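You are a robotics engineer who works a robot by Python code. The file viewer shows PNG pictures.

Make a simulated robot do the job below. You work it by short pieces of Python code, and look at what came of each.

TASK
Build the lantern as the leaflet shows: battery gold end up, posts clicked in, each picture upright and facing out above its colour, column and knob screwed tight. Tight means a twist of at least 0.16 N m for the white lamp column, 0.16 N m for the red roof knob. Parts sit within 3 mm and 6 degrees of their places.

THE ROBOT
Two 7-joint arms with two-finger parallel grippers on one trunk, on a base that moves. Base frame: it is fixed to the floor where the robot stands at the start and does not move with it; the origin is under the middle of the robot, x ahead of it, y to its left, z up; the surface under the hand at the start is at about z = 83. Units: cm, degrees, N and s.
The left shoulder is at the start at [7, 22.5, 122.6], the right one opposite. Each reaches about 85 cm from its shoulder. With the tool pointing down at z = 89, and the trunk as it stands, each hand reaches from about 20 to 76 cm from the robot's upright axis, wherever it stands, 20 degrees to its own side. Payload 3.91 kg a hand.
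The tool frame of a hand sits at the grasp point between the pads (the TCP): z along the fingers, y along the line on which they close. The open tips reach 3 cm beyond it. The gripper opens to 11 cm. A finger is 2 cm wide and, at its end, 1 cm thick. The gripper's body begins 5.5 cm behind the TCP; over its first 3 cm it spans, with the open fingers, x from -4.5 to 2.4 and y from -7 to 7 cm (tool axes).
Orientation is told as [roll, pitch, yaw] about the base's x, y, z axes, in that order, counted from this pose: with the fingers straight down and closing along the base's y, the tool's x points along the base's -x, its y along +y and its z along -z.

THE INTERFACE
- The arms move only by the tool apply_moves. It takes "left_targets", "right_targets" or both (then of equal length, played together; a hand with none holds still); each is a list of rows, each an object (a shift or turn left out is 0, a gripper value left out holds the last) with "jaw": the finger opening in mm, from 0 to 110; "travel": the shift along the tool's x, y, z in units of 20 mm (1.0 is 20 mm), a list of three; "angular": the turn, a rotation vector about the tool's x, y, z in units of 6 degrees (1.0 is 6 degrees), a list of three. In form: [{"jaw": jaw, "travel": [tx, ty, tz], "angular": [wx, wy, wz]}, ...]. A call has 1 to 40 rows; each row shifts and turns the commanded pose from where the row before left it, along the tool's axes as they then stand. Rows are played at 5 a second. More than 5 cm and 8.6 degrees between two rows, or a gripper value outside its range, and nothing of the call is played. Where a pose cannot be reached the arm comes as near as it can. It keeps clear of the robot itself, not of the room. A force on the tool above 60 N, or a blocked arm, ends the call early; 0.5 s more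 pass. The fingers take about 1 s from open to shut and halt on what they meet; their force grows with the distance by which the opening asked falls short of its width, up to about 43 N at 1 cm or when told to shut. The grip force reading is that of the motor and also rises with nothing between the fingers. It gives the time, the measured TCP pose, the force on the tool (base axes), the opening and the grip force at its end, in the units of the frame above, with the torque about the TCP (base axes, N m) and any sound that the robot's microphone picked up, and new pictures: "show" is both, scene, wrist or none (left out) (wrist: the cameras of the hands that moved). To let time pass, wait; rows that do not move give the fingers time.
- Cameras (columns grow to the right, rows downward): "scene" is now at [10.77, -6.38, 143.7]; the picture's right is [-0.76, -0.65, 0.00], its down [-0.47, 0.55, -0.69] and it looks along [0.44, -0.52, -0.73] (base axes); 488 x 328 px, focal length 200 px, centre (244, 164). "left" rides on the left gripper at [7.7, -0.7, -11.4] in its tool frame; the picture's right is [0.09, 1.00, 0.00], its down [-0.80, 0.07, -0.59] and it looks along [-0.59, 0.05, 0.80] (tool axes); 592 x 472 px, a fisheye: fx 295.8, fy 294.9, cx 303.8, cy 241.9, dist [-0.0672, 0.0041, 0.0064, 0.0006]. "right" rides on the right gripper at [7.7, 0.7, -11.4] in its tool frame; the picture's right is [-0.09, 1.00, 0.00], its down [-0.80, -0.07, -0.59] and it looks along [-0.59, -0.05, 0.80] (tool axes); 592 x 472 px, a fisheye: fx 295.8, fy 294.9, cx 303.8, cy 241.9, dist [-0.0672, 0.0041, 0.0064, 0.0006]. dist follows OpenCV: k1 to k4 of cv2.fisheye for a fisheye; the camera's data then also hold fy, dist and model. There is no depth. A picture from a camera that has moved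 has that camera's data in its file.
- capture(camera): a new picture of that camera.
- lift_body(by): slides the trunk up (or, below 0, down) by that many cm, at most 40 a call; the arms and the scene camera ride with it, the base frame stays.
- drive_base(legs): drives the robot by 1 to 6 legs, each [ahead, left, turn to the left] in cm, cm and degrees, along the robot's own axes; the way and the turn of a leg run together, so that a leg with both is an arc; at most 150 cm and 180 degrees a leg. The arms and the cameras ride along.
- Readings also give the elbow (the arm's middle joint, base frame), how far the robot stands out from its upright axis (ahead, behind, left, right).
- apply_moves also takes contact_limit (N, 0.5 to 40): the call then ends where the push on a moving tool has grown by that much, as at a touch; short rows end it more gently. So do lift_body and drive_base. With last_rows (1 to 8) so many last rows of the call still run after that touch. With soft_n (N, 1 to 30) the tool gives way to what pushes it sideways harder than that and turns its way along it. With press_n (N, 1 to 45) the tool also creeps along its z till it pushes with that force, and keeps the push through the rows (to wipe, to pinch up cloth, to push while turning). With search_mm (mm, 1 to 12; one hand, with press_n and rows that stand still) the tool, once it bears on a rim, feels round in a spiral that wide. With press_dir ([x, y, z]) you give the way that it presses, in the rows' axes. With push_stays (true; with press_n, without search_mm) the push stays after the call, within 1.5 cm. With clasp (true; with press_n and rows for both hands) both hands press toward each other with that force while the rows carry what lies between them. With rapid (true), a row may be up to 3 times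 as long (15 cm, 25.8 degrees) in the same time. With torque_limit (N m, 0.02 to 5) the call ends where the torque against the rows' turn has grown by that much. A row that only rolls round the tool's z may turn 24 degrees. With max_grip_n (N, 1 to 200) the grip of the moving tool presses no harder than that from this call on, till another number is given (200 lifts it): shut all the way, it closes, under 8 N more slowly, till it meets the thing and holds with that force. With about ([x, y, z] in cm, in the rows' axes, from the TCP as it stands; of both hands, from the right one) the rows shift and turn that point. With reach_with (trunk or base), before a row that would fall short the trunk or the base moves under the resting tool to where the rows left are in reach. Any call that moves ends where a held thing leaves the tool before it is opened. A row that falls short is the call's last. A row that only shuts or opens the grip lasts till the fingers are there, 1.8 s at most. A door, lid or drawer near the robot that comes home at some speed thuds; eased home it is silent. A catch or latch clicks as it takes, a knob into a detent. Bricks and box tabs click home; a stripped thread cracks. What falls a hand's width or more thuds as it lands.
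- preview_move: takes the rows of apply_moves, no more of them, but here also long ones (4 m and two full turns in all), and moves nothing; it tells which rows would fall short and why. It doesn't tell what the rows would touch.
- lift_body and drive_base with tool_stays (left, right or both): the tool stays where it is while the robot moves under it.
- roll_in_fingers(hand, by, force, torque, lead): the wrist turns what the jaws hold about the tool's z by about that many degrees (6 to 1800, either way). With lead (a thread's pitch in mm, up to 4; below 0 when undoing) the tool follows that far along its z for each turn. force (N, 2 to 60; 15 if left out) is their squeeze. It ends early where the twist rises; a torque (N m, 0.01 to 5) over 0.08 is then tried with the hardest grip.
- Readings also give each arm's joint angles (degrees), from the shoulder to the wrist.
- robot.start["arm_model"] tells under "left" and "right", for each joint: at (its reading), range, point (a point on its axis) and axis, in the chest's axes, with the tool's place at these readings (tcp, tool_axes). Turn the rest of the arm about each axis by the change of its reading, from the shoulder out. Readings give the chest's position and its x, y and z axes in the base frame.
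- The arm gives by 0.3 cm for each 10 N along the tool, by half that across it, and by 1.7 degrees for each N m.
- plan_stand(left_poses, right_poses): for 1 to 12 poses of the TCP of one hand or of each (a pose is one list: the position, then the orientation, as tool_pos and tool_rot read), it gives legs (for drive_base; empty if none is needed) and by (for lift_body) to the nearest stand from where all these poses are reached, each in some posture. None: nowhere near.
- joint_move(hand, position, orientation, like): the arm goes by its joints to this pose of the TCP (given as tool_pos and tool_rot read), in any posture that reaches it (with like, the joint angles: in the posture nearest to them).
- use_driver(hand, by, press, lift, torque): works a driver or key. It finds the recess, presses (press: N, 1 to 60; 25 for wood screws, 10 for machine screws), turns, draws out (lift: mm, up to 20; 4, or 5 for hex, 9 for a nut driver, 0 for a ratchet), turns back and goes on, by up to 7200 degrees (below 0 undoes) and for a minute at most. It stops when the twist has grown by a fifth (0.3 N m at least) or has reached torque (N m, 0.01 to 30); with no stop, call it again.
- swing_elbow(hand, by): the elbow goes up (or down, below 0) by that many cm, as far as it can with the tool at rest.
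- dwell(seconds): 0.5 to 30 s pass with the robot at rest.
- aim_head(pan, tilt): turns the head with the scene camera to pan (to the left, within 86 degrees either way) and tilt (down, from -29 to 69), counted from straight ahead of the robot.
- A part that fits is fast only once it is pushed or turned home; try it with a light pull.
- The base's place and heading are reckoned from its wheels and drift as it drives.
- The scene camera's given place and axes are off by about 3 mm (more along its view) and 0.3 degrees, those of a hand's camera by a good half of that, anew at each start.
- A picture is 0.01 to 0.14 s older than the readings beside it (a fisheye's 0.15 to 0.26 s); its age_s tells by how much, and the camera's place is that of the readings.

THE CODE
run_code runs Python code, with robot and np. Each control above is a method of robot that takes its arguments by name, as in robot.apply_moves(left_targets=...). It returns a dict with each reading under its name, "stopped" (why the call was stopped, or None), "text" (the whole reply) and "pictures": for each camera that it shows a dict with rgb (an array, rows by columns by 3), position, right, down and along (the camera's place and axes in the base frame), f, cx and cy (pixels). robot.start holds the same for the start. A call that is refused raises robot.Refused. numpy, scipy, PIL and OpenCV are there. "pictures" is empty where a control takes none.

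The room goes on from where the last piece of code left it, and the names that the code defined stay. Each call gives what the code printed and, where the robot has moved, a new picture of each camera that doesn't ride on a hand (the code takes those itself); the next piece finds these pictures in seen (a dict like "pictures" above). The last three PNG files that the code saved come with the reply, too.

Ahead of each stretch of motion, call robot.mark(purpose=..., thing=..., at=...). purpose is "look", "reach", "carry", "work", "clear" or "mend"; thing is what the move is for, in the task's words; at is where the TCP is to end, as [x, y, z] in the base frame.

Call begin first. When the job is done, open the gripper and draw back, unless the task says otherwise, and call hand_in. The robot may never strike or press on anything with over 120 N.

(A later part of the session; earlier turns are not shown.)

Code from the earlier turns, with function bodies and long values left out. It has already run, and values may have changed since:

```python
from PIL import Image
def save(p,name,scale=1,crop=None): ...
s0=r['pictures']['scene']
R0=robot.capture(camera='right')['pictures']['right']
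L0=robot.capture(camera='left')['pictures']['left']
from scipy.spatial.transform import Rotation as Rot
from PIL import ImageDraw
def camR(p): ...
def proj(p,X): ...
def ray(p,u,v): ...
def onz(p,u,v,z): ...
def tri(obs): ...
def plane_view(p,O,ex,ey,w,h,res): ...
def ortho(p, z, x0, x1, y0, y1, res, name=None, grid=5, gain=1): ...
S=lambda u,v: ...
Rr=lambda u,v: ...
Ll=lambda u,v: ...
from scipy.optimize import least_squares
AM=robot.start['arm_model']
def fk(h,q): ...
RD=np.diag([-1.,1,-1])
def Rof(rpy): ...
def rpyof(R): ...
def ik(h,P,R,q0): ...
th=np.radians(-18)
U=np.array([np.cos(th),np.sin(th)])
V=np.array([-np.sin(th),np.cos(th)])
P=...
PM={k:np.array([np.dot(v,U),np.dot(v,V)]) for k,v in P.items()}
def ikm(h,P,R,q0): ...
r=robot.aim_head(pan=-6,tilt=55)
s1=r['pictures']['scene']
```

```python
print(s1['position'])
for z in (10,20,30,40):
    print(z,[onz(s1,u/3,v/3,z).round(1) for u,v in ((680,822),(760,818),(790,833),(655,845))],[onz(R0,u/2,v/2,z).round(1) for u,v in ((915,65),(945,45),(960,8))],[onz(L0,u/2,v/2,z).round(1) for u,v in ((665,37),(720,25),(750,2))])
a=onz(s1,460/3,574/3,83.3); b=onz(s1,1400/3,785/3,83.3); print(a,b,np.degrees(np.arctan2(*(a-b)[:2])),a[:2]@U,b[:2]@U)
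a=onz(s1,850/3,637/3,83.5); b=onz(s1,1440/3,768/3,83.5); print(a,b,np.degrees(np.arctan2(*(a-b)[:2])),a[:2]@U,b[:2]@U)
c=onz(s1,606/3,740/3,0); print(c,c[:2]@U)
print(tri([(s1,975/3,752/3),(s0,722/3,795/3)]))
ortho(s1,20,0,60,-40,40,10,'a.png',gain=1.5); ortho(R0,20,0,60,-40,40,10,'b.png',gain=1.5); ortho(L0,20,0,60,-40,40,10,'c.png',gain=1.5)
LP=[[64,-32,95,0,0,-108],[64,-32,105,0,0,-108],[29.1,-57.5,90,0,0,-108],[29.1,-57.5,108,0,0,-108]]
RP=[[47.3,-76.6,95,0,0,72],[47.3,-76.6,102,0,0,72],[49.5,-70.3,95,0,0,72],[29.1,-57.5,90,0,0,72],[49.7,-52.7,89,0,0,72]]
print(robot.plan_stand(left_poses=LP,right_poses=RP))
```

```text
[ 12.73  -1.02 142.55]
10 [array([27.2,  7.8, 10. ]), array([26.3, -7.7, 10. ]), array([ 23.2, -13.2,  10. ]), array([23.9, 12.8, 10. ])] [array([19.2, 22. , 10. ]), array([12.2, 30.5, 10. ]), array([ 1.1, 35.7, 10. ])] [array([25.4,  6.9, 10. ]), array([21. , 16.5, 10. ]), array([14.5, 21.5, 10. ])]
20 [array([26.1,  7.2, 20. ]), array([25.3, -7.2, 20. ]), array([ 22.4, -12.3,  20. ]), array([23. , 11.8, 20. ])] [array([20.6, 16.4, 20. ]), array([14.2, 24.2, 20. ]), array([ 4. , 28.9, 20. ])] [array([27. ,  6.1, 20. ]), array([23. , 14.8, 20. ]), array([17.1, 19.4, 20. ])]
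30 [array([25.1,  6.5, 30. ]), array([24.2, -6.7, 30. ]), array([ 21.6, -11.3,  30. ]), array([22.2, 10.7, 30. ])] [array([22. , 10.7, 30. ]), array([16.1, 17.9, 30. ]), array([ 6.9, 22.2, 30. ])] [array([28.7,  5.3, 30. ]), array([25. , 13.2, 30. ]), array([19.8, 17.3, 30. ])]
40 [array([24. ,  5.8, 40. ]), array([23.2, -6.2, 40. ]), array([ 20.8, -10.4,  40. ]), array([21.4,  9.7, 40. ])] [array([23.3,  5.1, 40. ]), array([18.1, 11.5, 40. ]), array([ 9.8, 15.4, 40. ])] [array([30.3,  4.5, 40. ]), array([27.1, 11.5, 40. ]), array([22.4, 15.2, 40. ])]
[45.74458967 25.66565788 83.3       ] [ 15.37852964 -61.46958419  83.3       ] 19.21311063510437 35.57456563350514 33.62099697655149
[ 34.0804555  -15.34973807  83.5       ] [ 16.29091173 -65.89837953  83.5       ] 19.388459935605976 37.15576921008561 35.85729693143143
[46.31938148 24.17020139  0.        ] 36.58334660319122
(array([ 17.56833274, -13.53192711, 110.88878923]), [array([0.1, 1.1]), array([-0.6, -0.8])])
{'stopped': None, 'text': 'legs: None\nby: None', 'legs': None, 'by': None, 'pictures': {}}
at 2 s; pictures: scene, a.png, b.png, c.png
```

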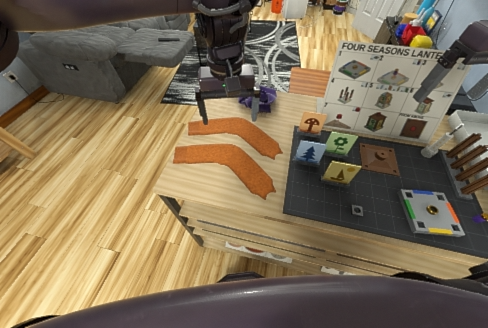

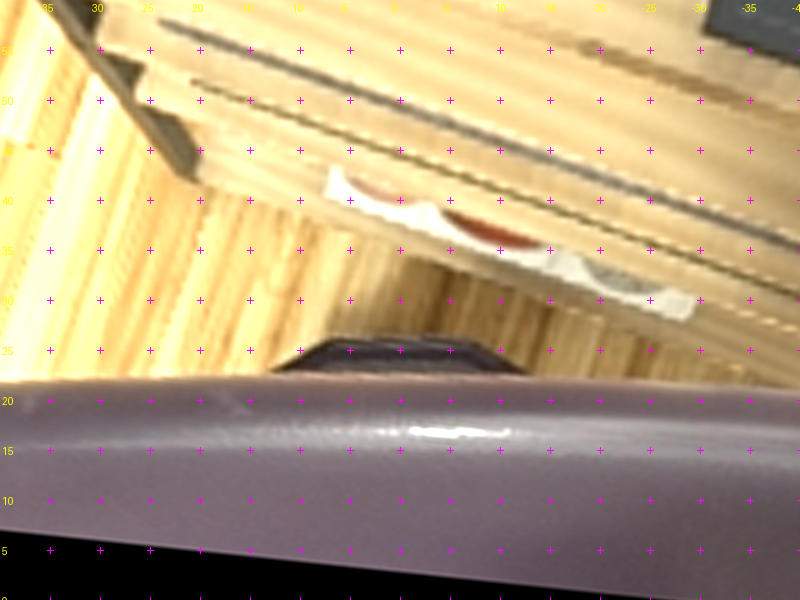

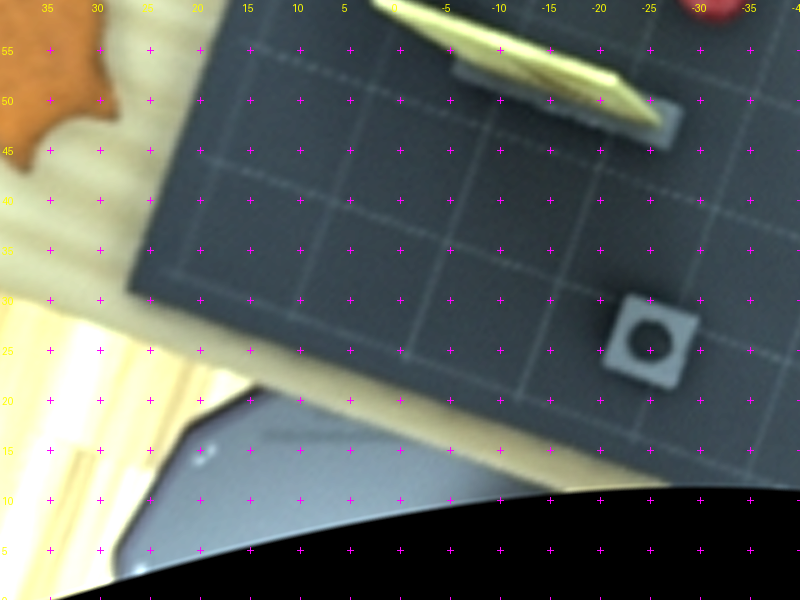

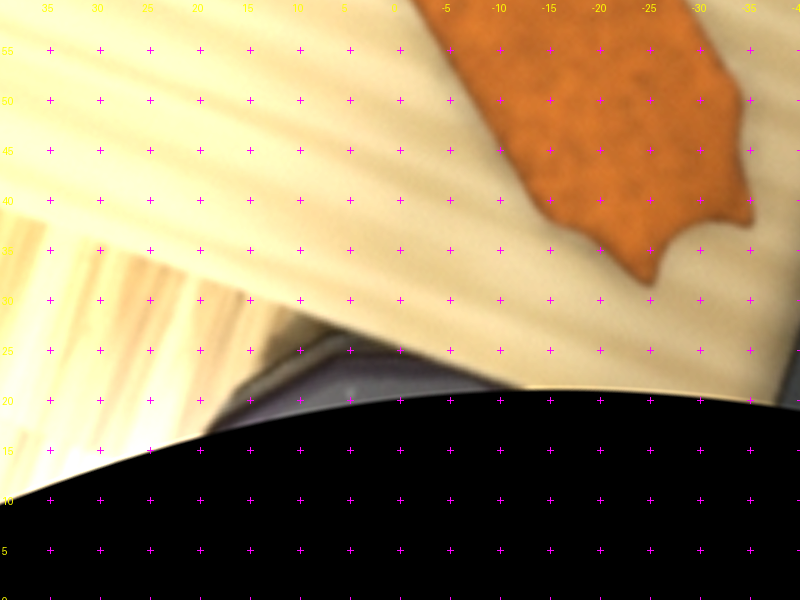

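```python
th=np.radians(-19.3); U=np.array([np.cos(th),np.sin(th)]); V=np.array([-np.sin(th),np.cos(th)])
PM={k:np.array([np.dot(v,U),np.dot(v,V)]) for k,v in P.items()}
print({k:v.round(1) for k,v in PM.items()})
for l in LP: print('L',l,robot.plan_stand(left_poses=[l])['text'].replace('\n',' '))
for l in RP: print('R',l,robot.plan_stand(right_poses=[l])['text'].replace('\n',' '))
print(robot.plan_stand(left_poses=LP)['text'],robot.plan_stand(right_poses=RP)['text'])
for x in (64,66,68,70,72):
    print(x,robot.plan_stand(left_poses=[[x,24,95,0,0,-90],[x,24,102,0,0,-90]])['text'].replace('\n',' '),robot.plan_stand(right_poses=[[x,-20,95,0,0,90],[x,-20,102,0,0,90]])['text'].replace('\n',' '))
save(s1,'a.png',8,(150,180,330,290))
```

```text
{'base': array([ 46.5, -44.7]), 'batt': array([ 47.5, -58.3]), 'col': array([ 70., -50.]), 'p1': array([ 56. , -57.4]), 'p4': array([ 70. , -56.7]), 'roof': array([ 64.3, -33.3]), 'knob': array([ 56.8, -22.1]), 'yel': array([ 51.4, -17.7]), 'blue': array([57.4, -8.1]), 'green': array([ 63.2, -17.6]), 'orange': array([71., -9.])}
L [64, -32, 95, 0, 0, -108] legs: [[0.0, -7.5, 0.0], [0.0, 0.0, -60.0]] by: 0.0
L [64, -32, 105, 0, 0, -108] legs: [[0.0, -7.5, 0.0], [0.0, 0.0, -60.0]] by: 0.0
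L [29.1, -57.5, 90, 0, 0, -108] legs: [[-15.0, -45.0, 0.0]] by: 0.0
L [29.1, -57.5, 108, 0, 0, -108] legs: [[-15.0, -45.0, 0.0]] by: 0.0
R [47.3, -76.6, 95, 0, 0, 72] legs: [[-7.5, -37.5, 0.0]] by: 0.0
R [47.3, -76.6, 102, 0, 0, 72] legs: [[-7.5, -30.0, 0.0]] by: 0.0
R [49.5, -70.3, 95, 0, 0, 72] legs: [[0.0, -15.0, 0.0], [0.0, 0.0, 15.0]] by: 0.0
R [29.1, -57.5, 90, 0, 0, 72] legs: [] by: 0.0
R [49.7, -52.7, 89, 0, 0, 72] legs: [] by: -10.0
legs: [[0.0, -15.0, 0.0], [0.0, 0.0, -60.0]]
by: 0.0 legs: [[-7.5, -37.5, 0.0]]
by: 0.0
64 legs: [[0.0, 0.0, -15.0]] by: 0.0 legs: [[0.0, 0.0, 15.0]] by: 0.0
66 legs: [[7.5, 7.5, 0.0]] by: 0.0 legs: [[7.5, 7.5, 0.0]] by: 0.0
68 legs: [[0.0, 0.0, -30.0]] by: 0.0 legs: [[0.0, 0.0, 30.0]] by: 0.0
70 legs: [[7.5, 7.5, 0.0], [0.0, 0.0, -15.0]] by: 0.0 legs: [[7.5, 7.5, 0.0], [0.0, 0.0, 15.0]] by: 0.0
72 legs: [[7.5, 7.5, 0.0], [0.0, 0.0, -15.0]] by: 0.0 legs: [[7.5, 7.5, 0.0], [0.0, 0.0, 15.0]] by: 0.0
at 2 s; pictures: scene, a.png
```

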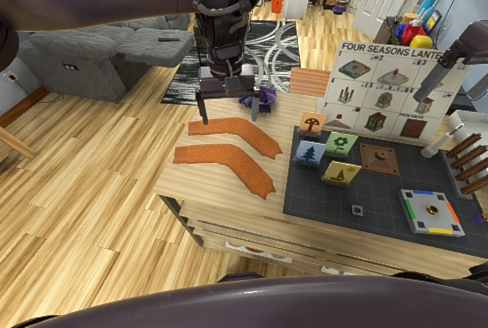

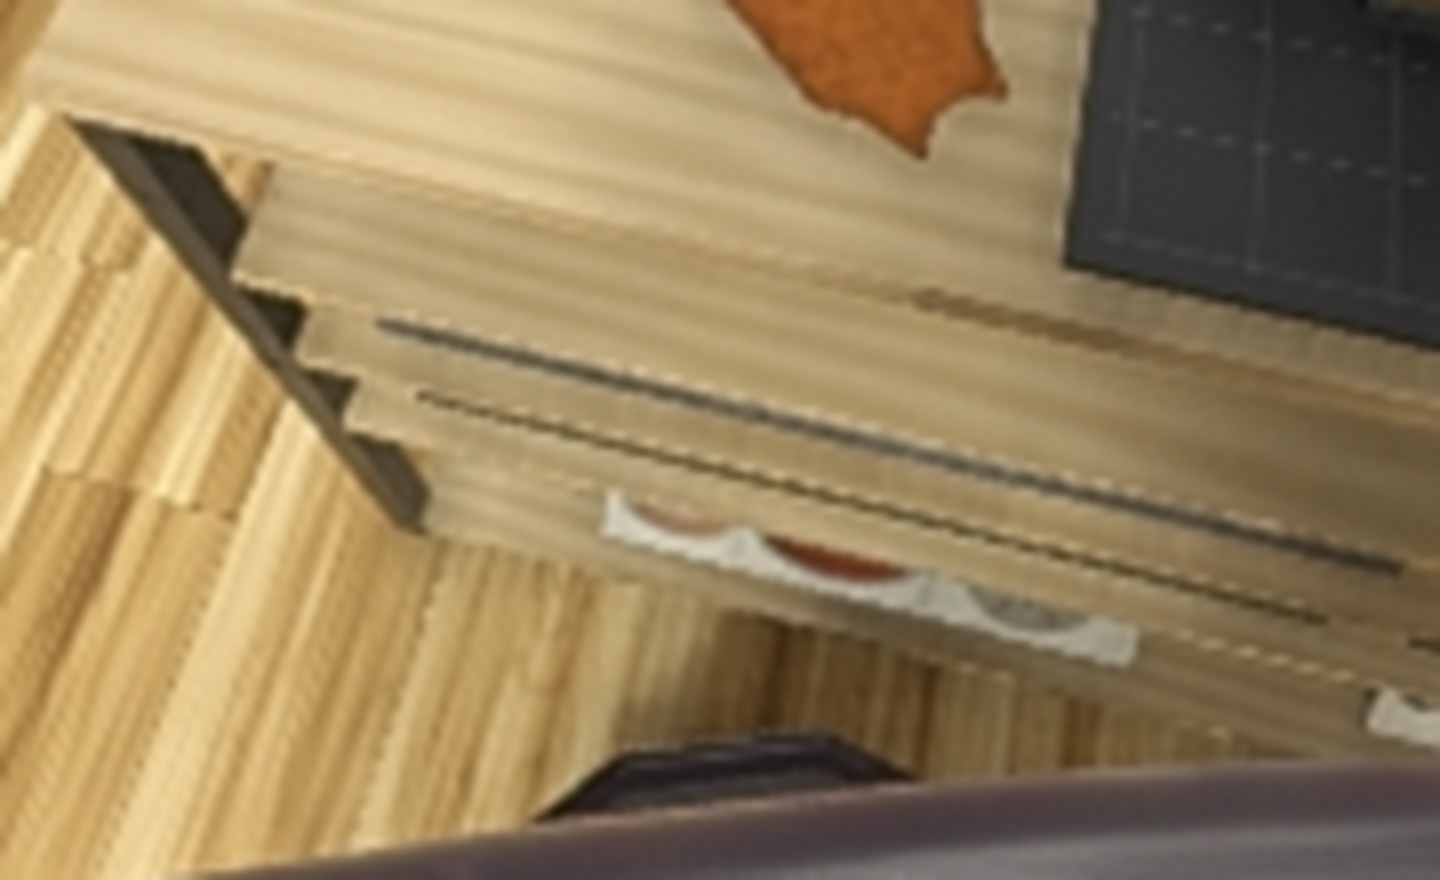

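```python
rng=np.random.default_rng(0)
def allsol(h,p,R,n=30):
    rg=np.array(AM[h]['range']); out=[]
    for i in range(n):
        q0=rg[:,0]+rng.random(7)*(rg[:,1]-rg[:,0])
        q,e=ikm(h,p,R,q0)
        if e<0.3 and not any(np.abs(q-o).max()<15 for o in out): out.append(q)
    return out
import time
for p in ([64.5,-20,95],[70,-24,89],[41,-9,90]):
    t=time.time()
    for q in allsol('right',np.array(p)-[0,0,122.45],Rof([0,0,90]),16):
        print(p,q.round(0),(fk('right',q)[2][3]+[0,0,122.45]).round(0))
    print(time.time()-t)
```

```text
[64.5, -20, 95] [  65.   -2.  -28.   31.   84. -115. -159.] [ 34. -20. 111.]
[64.5, -20, 95] [  99.   11. -125.   41.  -74.   31.   32.] [ 36. -26. 126.]
[64.5, -20, 95] [  47.   -1.   -4.   62.    6. -110.  -92.] [ 30. -22. 104.]
[64.5, -20, 95] [102. -14. 134.  45.  67.  37. 147.] [ 36. -16. 128.]
0.5220835208892822
[70, -24, 89] [ 64.   3.   1.  24. -17. -88. -77.] [ 34. -24. 111.]
0.618807315826416
[41, -9, 90] [ 104.   26. -119.  110.  -65.    5.   81.] [ 34. -34. 129.]
0.6511831283569336
at 2 s; pictures: none, as the robot has not moved
```

```python
uv=lambda X:np.array([X[:2]@U,X[:2]@V,X[2]]).round(1)
X,e=tri([S(955,175),Rr(22,420)]); print('ext',uv(X),e)
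for u,v in ((484,130),(470,160),(450,220),(440,270),(487,327)): print(uv(onz(s0,u,v,0)))
print('tray corner',uv(onz(s0,1063/3,337/3,88)))
for h,ks in (('right',[('base',90,88),('base',90,108),('batt',90,89),('col',90,94),('p4',90,95),('p4',90,108),('p4',0,95),('roof',90,89)]),('left',[('base',-90,88),('base',-90,110),('roof',-90,89),('knob',-90,88),('yel',-90,95),('orange',-90,95),('orange',-270,95),('orange',-90,108)])):
    for k,yaw,z in ks:
        p=np.r_[PM[k]-[5,-34.5],z-122.45]
        q,e=ikm(h,p,Rof([0,0,yaw]),np.array([80,30,-100,80,-60,20,60. if abs(yaw)<200 else -120]))
        print(h,k,yaw,z,q.round(0),round(e,2))
```

```text
ext [  90.7 -110.8   85.7] [array([-1.5,  1.8]), array([-3.3,  1.2])]
[  34.1 -344.6    0. ]
[  19.  -271.6    0. ]
[  -4.1 -180.3    0. ]
[ -19.  -134.4    0. ]
[ -47.5 -125.4    0. ]
tray corner [ 60.6 -95.8  88. ]
right base 90 88 [ 100.   28. -118.  108.  -65.    2.   78.] 0.0
right base 90 108 [ 136.   28. -121.  115.  -66.   34.   83.] 0.0
right batt 90 89 [ 102.   52. -120.  110.  -69.    0.   57.] 0.0
right col 90 94 [  96.    3. -127.   34.  -74.   34.   34.] 0.0
right p4 90 95 [  99.   11. -128.   38.  -73.   34.   29.] 0.0
right p4 90 108 [ 115.    6. -146.   41.  -74.   56.   31.] 0.0
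right p4 0 95 [  99.   11. -130.   39.  -72.   35.  121.] 0.0
right roof 90 89 [  91.  -12. -121.   36.  -71.   26.   52.] 0.0
left base -90 88 [  97.  -10. -114.   79.  -66.   11.   90.] 0.0
left base -90 110 [ 133.   -8. -113.   86.  -62.   45.   96.] 0.0
left roof -90 89 [  93.   -7. -123.   43.  -69.   26.   55.] 0.0
left knob -90 88 [  98.   23. -119.   84.  -66.   10.   62.] 0.0
left yel -90 95 [ 113.   35. -122.  105.  -67.   13.   67.] 0.0
left orange -90 95 [  98.    9. -135.   31.  -72.   41.   26.] 0.0
left orange -270 95 [  99.   10. -139.   35.  -68.   43. -150.] 0.0
left orange -90 108 [ 110.    4. -147.   28.  -82.   57.   18.] 0.44
at 2 s; pictures: none, as the robot has not moved
```

```python
robot.mark(purpose='reach',thing='lantern kit',at=[21,-71.5,118.4])
r=robot.drive_base(legs=[[-2.7,-14.8,-19.6]]); print(r['text']); s2=r['pictures']['scene']
s2=robot.capture(camera='scene')['pictures']['scene']
U3=np.r_[U,0];V3=np.r_[V,0];Z3=np.array([0,0,1.])
M=np.array([U3,V3,Z3]).T   # table frame -> base frame
def orthoM(p,z,u0,u1,v0,v1,res,name=None,grid=5,gain=1,pts=()):
    im=plane_view(p,M@[u1,v1,z],-V3,-U3,v1-v0,u1-u0,res)
    im=Image.fromarray(np.clip(im*float(gain),0,255).astype(np.uint8)); d=ImageDraw.Draw(im)
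    if grid:
        for x in np.arange(np.ceil(u0/grid)*grid,u1,grid):
            d.text((2,(u1-x)*res-5),'%g'%x,fill=(255,255,0))
            for y in np.arange(np.ceil(v0/grid)*grid,v1,grid):
                a,b=(v1-y)*res,(u1-x)*res
                d.line([a-3,b,a+3,b],fill=(255,0,255)); d.line([a,b-3,a,b+3],fill=(255,0,255))
        for y in np.arange(np.ceil(v0/grid)*grid,v1,grid): d.text(((v1-y)*res-8,2),'%g'%y,fill=(255,255,0))
    for q in pts:
        a,b=(v1-q[1])*res,(u1-q[0])*res; d.ellipse([a-2,b-2,a+2,b+2],outline=(255,0,0))
    if name: im.save(name)
    return im
orthoM(s2,83.5,25,80,-70,5,15,'a.png'); orthoM(s1,83.5,25,80,-70,5,15,'b.png'); save(s2,'c.png',3)
```

```text
clock: 3.6
left_tool_pos: [42.39, -32.71, 109.29]
left_tool_rot: [0.2, 0.1, -20.0]
left_wrist_force: [-0.3, -0.4, 0.2]
left_moment: [-0.01, -0.02, 0.04]
left_finger_gap: 10.99
left_gripper_force: 0.1
left_joint angles: [118.6, 4.1, -106.8, 75.3, -83.7, 31.1, 158.7]
left_elbow: [34.26, -4.41, 136.31]
right_tool_pos: [20.01, -72.17, 118.27]
right_tool_rot: [0.3, 0.0, -20.0]
right_wrist_force: [-0.4, 0.6, -0.2]
right_moment: [0.0, -0.02, 0.02]
right_finger_gap: 10.99
right_gripper_force: 0.0
right_joint angles: [-12.1, 136.0, 11.2, 89.8, -84.0, 44.8, 102.2]
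right_elbow: [-7.39, -59.04, 143.44]
trunk travel left (down, up): [-72.1, 21.9]
robot x, y, heading: [-5.1, -14.3, -20.1]
stands out: [56.1, 26.5, 29.5, 53.0]
chest position: [-4.84, -14.57, 122.48]
chest axes: [[0.9398, -0.3418, -0.0037], [0.3418, 0.9398, 0.0027], [0.0026, -0.0038, 1.0]]
head pan, tilt: [-6.0, 55.1]
at 4 s; pictures: scene, a.png, b.png, c.png
```

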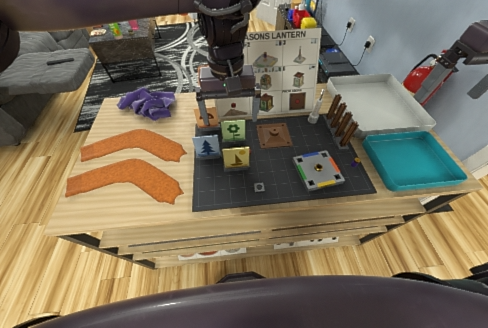

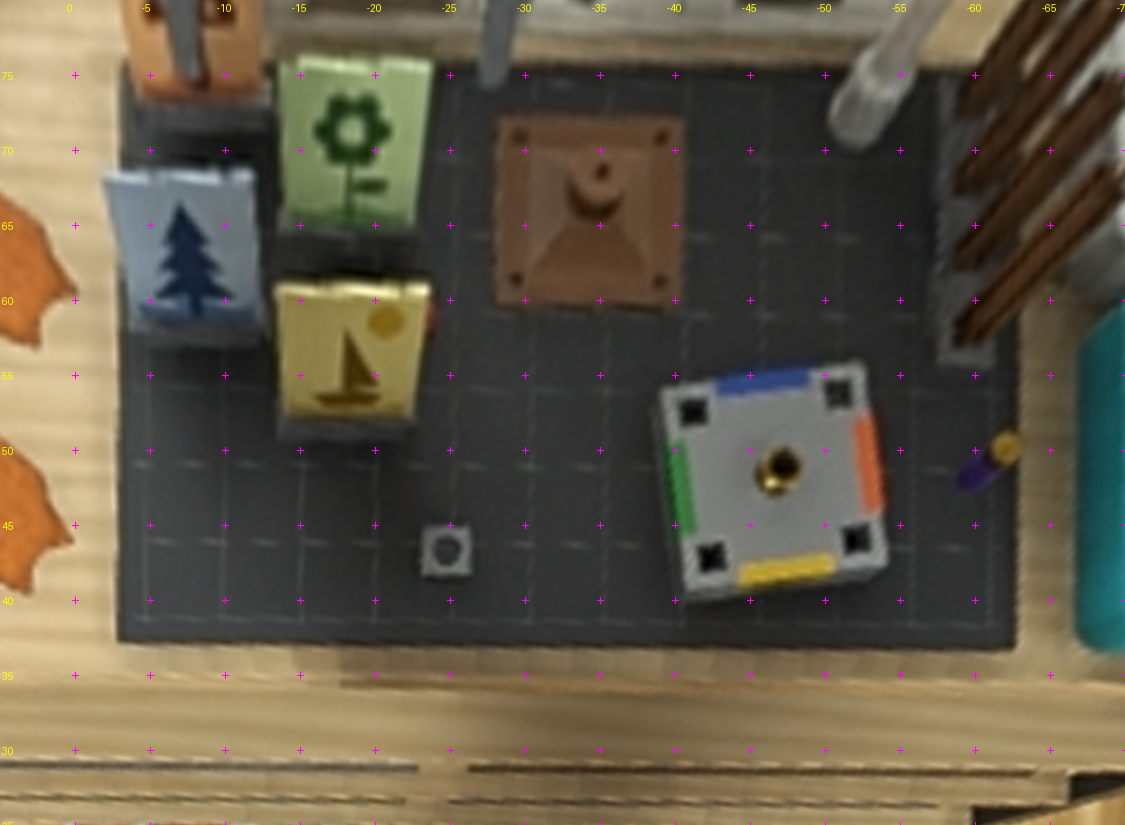

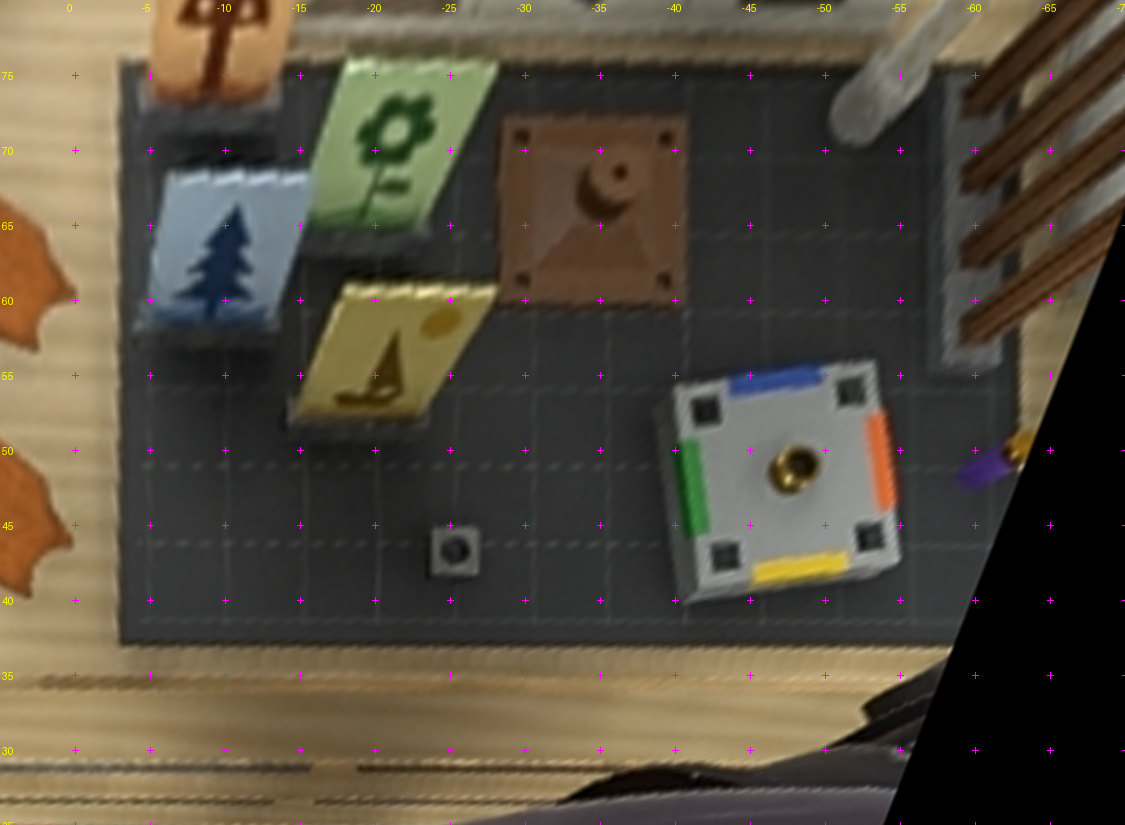

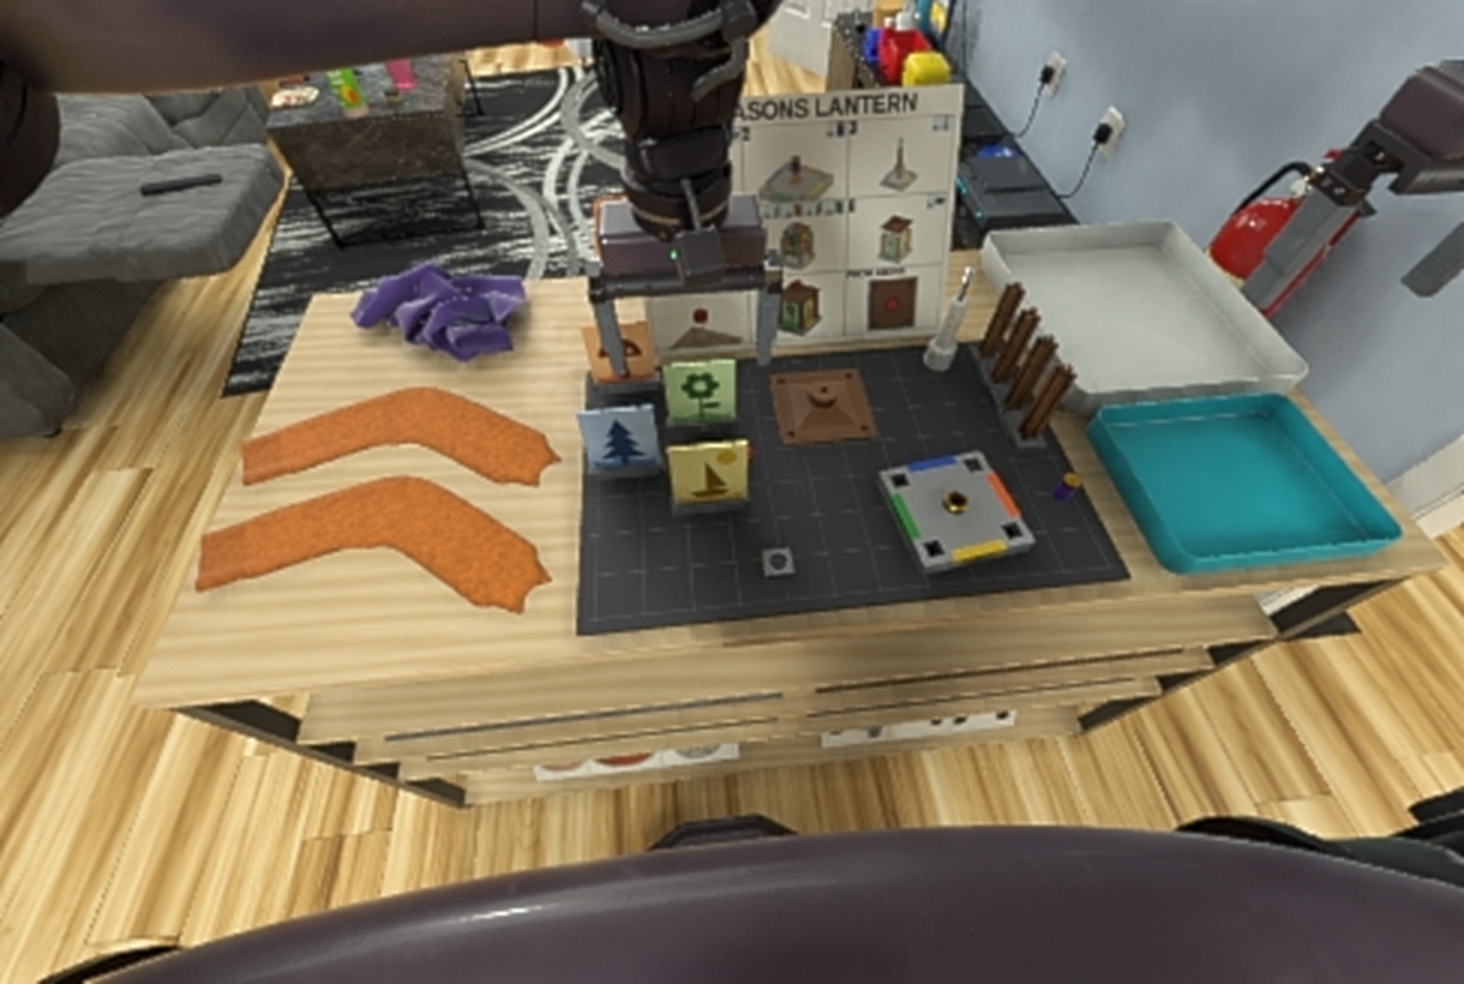

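```python
cap=lambda c: robot.capture(camera=c)['pictures'][c]
L1=cap('left'); R1=cap('right')
robot.mark(purpose='reach',thing='lantern kit',at=[18.3,-92,118.3])
r=robot.drive_base(legs=[[5.1,-19.0,0]]); print(r['text']); ST=r
s3=cap('scene'); L2=cap('left'); R2=cap('right')
save(L1,'a.png',2); save(L2,'b.png',2); save(s3,'c.png',3)
```

```text
clock: 6.0
left_tool_pos: [40.79, -52.17, 109.13]
left_tool_rot: [0.3, 0.2, -20.1]
left_wrist_force: [-0.3, -0.1, 0.1]
left_moment: [-0.03, 0.0, 0.01]
left_finger_gap: 10.99
left_gripper_force: 0.1
left_joint angles: [118.6, 4.1, -106.8, 75.4, -83.7, 31.1, 158.7]
left_elbow: [32.67, -23.7, 136.52]
right_tool_pos: [18.33, -91.5, 118.24]
right_tool_rot: [0.3, 0.1, -20.1]
right_wrist_force: [-0.7, 0.2, 0.0]
right_moment: [0.0, -0.02, 0.01]
right_finger_gap: 10.99
right_gripper_force: 0.1
right_joint angles: [-12.1, 136.0, 11.2, 89.9, -84.0, 44.8, 102.2]
right_elbow: [-9.04, -78.6, 143.37]
trunk travel left (down, up): [-72.1, 21.9]
robot x, y, heading: [-6.93, -33.56, -20.1]
stands out: [56.1, 26.5, 29.6, 53.0]
chest position: [-6.5, -33.76, 122.55]
chest axes: [[0.9392, -0.3434, -0.0042], [0.3434, 0.9392, 0.0025], [0.003, -0.0038, 1.0]]
head pan, tilt: [-6.0, 55.1]
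at 6 s; pictures: scene, a.png, b.png, c.png
```

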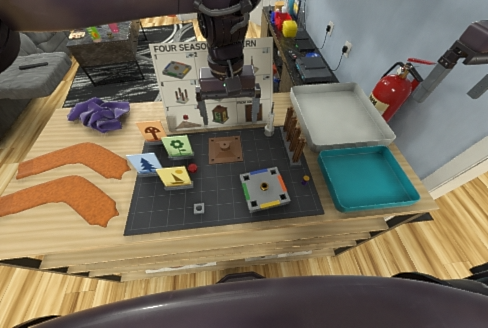

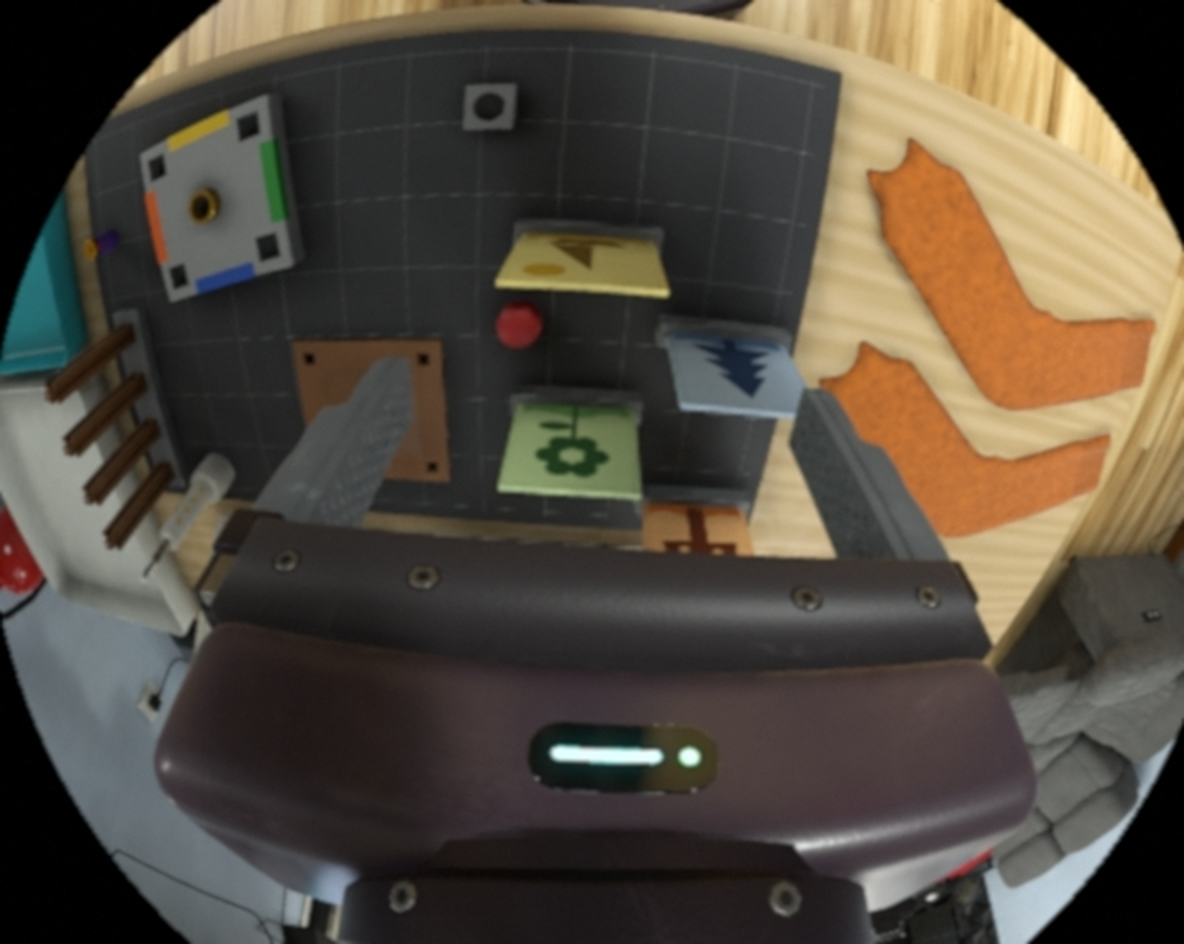

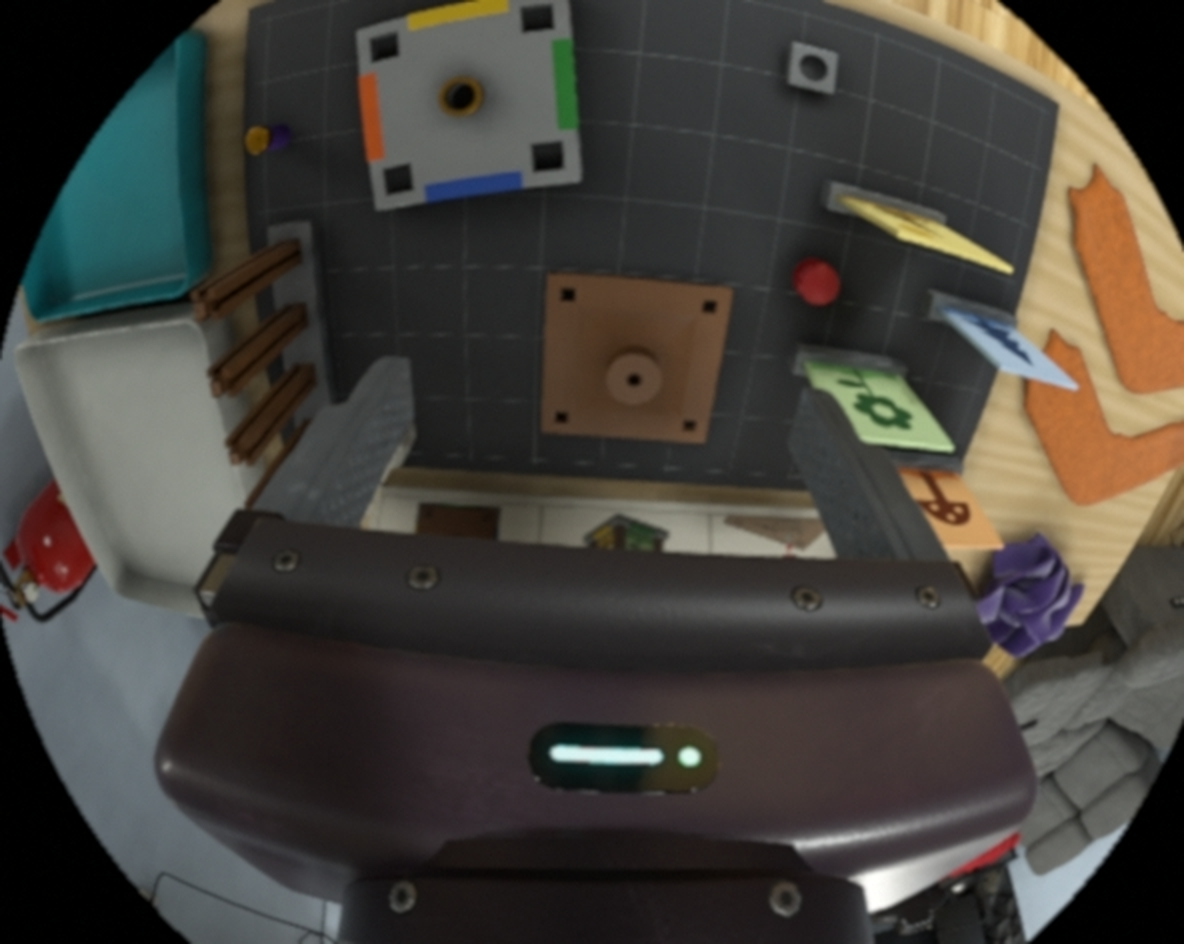

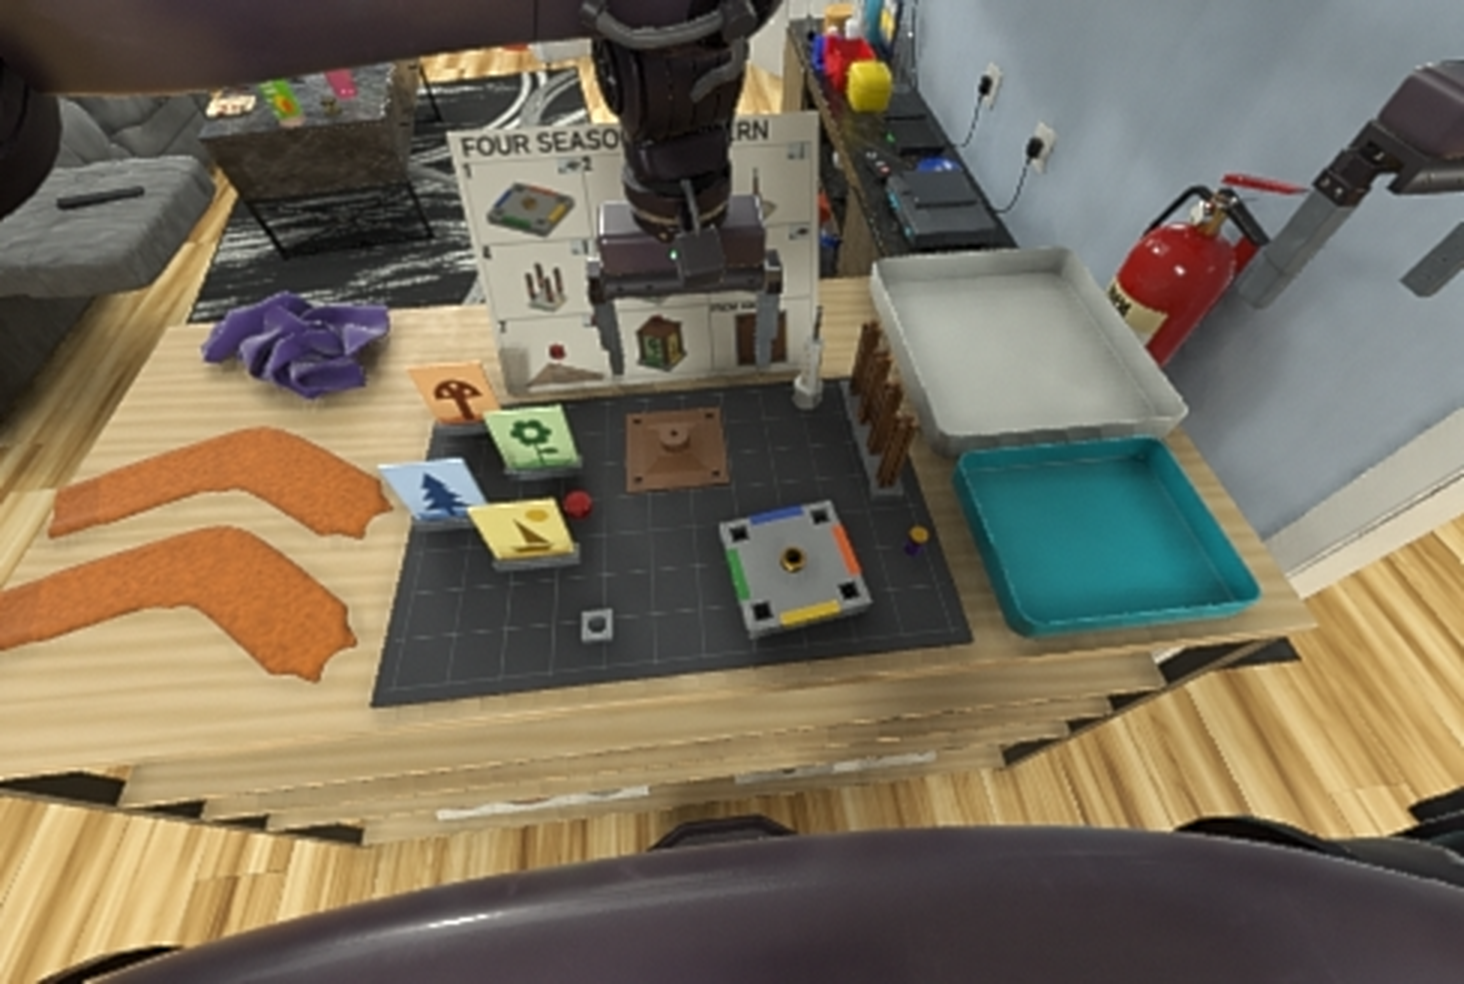

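```python
def pose(h,st=None):
    st=st or ST
    return M.T@np.array(st[h+'_tool_pos']), M.T@Rof(st[h+'_tool_rot'])
def capM(c):
    p=dict(robot.capture(camera=c)['pictures'][c]); return toM(p,c)
def toM(p,c,st=None):
    p=dict(p)
    for k in ('position','right','down','along'): p[k]=M.T@np.array(p[k])
    p['cam']=c
    if c!='scene':
        p['tp'],p['tR']=pose(c,st); p['gap']=(st or ST)[c+'_finger_gap']
    return p
l2=toM(L2,'left'); r2=toM(R2,'right'); s3m=toM(s3,'scene')
l1=toM(L1,'scene'); r0=toM(R0,'scene'); r1=toM(R1,'scene')
for p in (l2,r2):
    print((p['tR'].T@(p['position']-p['tp'])).round(2),(camR(p)@p['tR']).round(4))
ims=[]
for p in (l2,r2):
  for y in (-5.5,5.5):
    O=p['tp']+p['tR']@[-3,y,-6]
    im=Image.fromarray(np.clip(plane_view(p,O,p['tR'][:,0],p['tR'][:,2],6,11,50)*1.5,0,255).astype(np.uint8)); d=ImageDraw.Draw(im)
    for x in range(-2,3):
        for z in range(-5,5):
            a,b=(x+3)*50,(z+6)*50; d.ellipse([a-2,b-2,a+2,b+2],fill=(255,0,0) if x==0 and z==0 else (255,255,0))
    ims.append(np.array(im))
Image.fromarray(np.hstack(ims)).save('a.png')
ortho(l2,86,36,58,-62,-34,40,'b.png',grid=1)
save(r2,'c.png',2)
```

```text
[  7.76  -0.69 -11.51] [[ 0.0885  0.9961  0.0025]
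 [-0.8012  0.0726 -0.594 ]
 [-0.5919  0.0506  0.8044]]
[  7.73   0.61 -11.46] [[-0.0886  0.9961  0.0016]
 [-0.8011 -0.0703 -0.5945]
 [-0.5921 -0.054   0.8041]]
at 6 s; pictures: a.png, b.png, c.png
```

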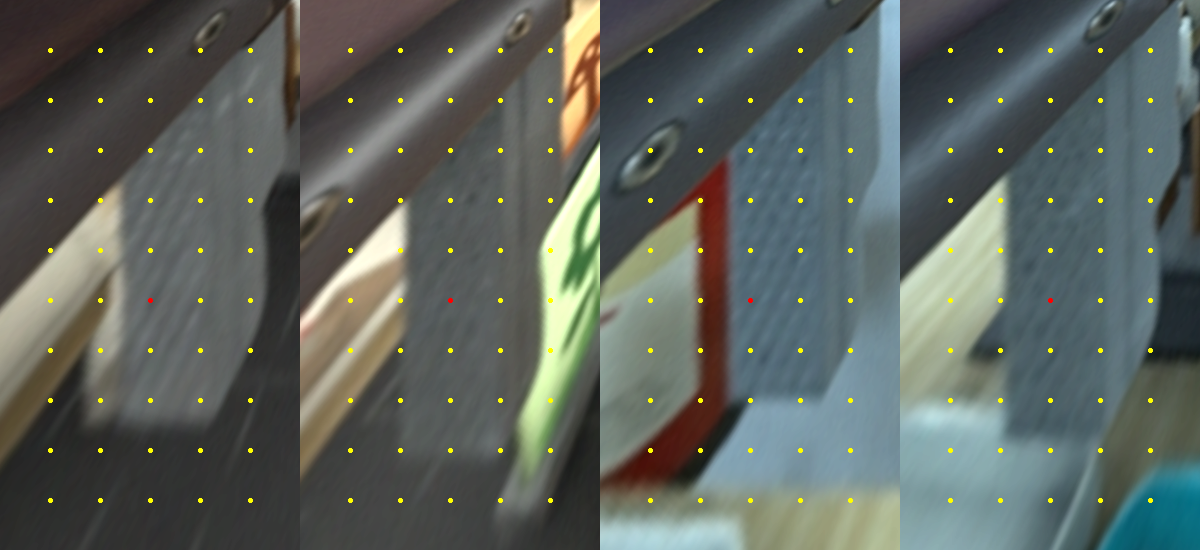

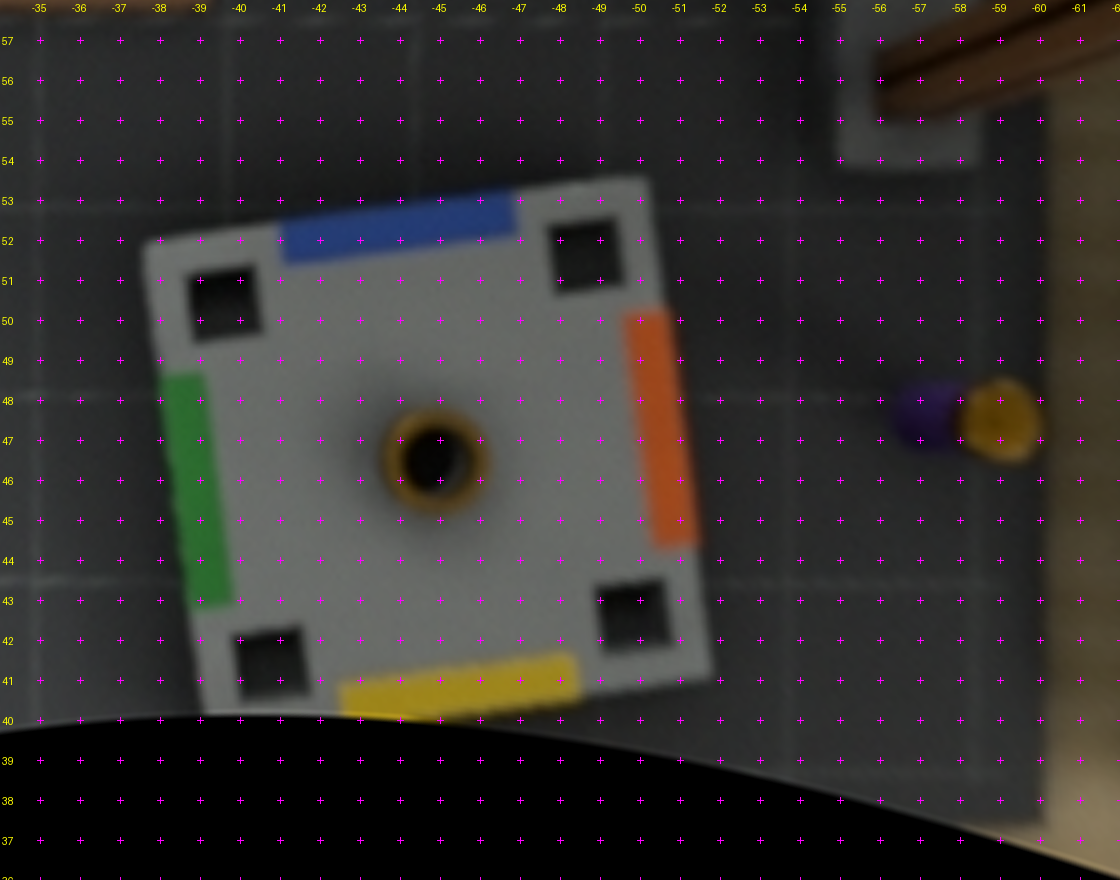

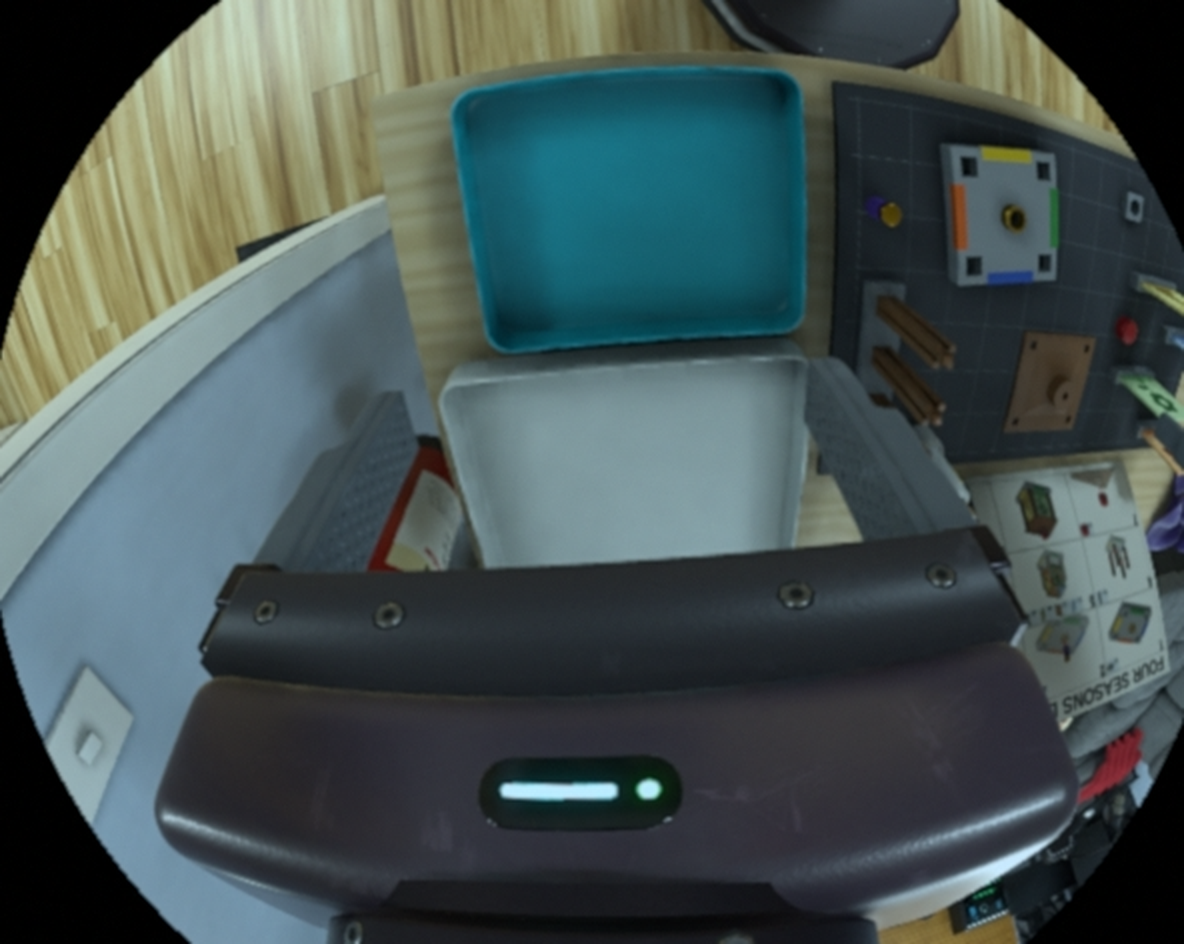

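```python
for u,v in ((0,505),(200,310),(383,197)): print(onz(r2,u/2,v/2,0).round(1))
print(tri([(r2,891/2-.25,214/2-.25),(l2,257/2-.25,141/2-.25),(s3m,919/3-.33,536/3-.33)]))
print(tri([(r2,1015/2-.25,218/2-.25),(l2,460/2-.25,96/2-.25),(s3m,793/3-.33,558/3-.33)]))
print(tri([(r2,974/2-.25,265/2-.25),(l2,398/2-.25,179/2-.25),(s3m,820/3-.33,516/3-.33)]))
def chest(st=None):
    st=st or ST
    return M.T@np.array(st['chest position']), M.T@np.array(st['chest axes']).T
def ikM(h,p,R,q0=None):
    c,A=chest()
    return ikm(h,A.T@(np.array(p)-c),A.T@R,np.array(ST[h+'_joint angles'] if q0 is None else q0,float))
def fkM(h,q):
    c,A=chest(); p,R,pts=fk(h,q); return c+A@p,A@R,c+pts@A.T
q0=np.array(ST['right_joint angles'])
q1,e=ikM('right',[47.5,-58,103],Rof([0,0,15]),[110,50,-120,110,-69,20,130]); print(q1.round(0),e)
for t in np.linspace(0,1,9):
    p,R,pts=fkM('right',q0+(q1-q0)*t); print(p.round(0),R[:,2].round(2),pts[3].round(0))
def rows_from(p0,R0_,poses,jaws=None):
    rows=[]; p,R=p0,R0_
    for i,(pn,Rn) in enumerate(poses):
        row={'travel':list(map(float,R.T@(pn-p)/2)),'angular':list(map(float,np.degrees(Rot.from_matrix(R.T@Rn).as_rotvec())/6))}
        if jaws is not None and jaws[i] is not None: row['jaw']=float(jaws[i])
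        rows.append(row); p,R=pn,Rn
    return rows
p,R=pose('right')
print(robot.preview_move(right_targets=rows_from(p,R,[(np.array([47.5,-58,103]),Rof([0,0,15])),(np.array([47.5,-58,89]),Rof([0,0,15])),(np.array([46.5,-45,93]),Rof([0,0,45])),(np.array([70,-50,100]),Rof([0,0,45]))]))['text'])
```

```text
[ 114.6 -415.5    0. ]
[  63.1 -195.5    0. ]
[  48.9 -131.4    0. ]
(array([ 47.3973745 , -58.31375714,  87.24600919]), [array([-0.6,  0.6]), array([-0.9, -1.3]), array([-0.7, -0.1])])
(array([ 46.41137606, -44.69615652,  86.96002575]), [array([-0. ,  0.7]), array([-0.3, -0.8]), array([-0.1,  0.2])])
(array([ 51.53703725, -48.64811648,  86.27720811]), [array([0.1, 0.8]), array([-1. , -0.4]), array([-0.3,  0.4])])
[ 133.   48. -130.  116.  -73.   22.  135.] 0.000289733868505842
[ 47. -80. 119.] [ 0.  0. -1.] [ 17. -77. 143.]
[ 42. -86. 115.] [ 0.08  0.13 -0.99] [ 11. -81. 140.]
[ 39. -85. 109.] [ 0.13  0.29 -0.95] [  8. -84. 134.]
[ 41. -81. 104.] [ 0.14  0.45 -0.88] [  8. -86. 128.]
[ 43. -73. 100.] [ 0.08  0.55 -0.83] [ 12. -86. 123.]
[ 46. -64. 100.] [-0.01  0.57 -0.82] [ 17. -86. 122.]
[ 47. -58. 100.] [-0.08  0.47 -0.88] [ 23. -84. 124.]
[ 47. -56. 101.] [-0.08  0.27 -0.96] [ 27. -81. 129.]
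[ 48. -58. 103.] [ 0.  0. -1.] [ 27. -78. 136.]
right hand would fall short: row 3, 4 (row 3: joint 1, 2 at its end (1 is at the shoulder); short by 4.5 cm and 10.0 degrees; another posture of the arm reaches the last pose; with reach_with the robot looks for a place from which the rows are in reach)
at 6 s; pictures: scene
```

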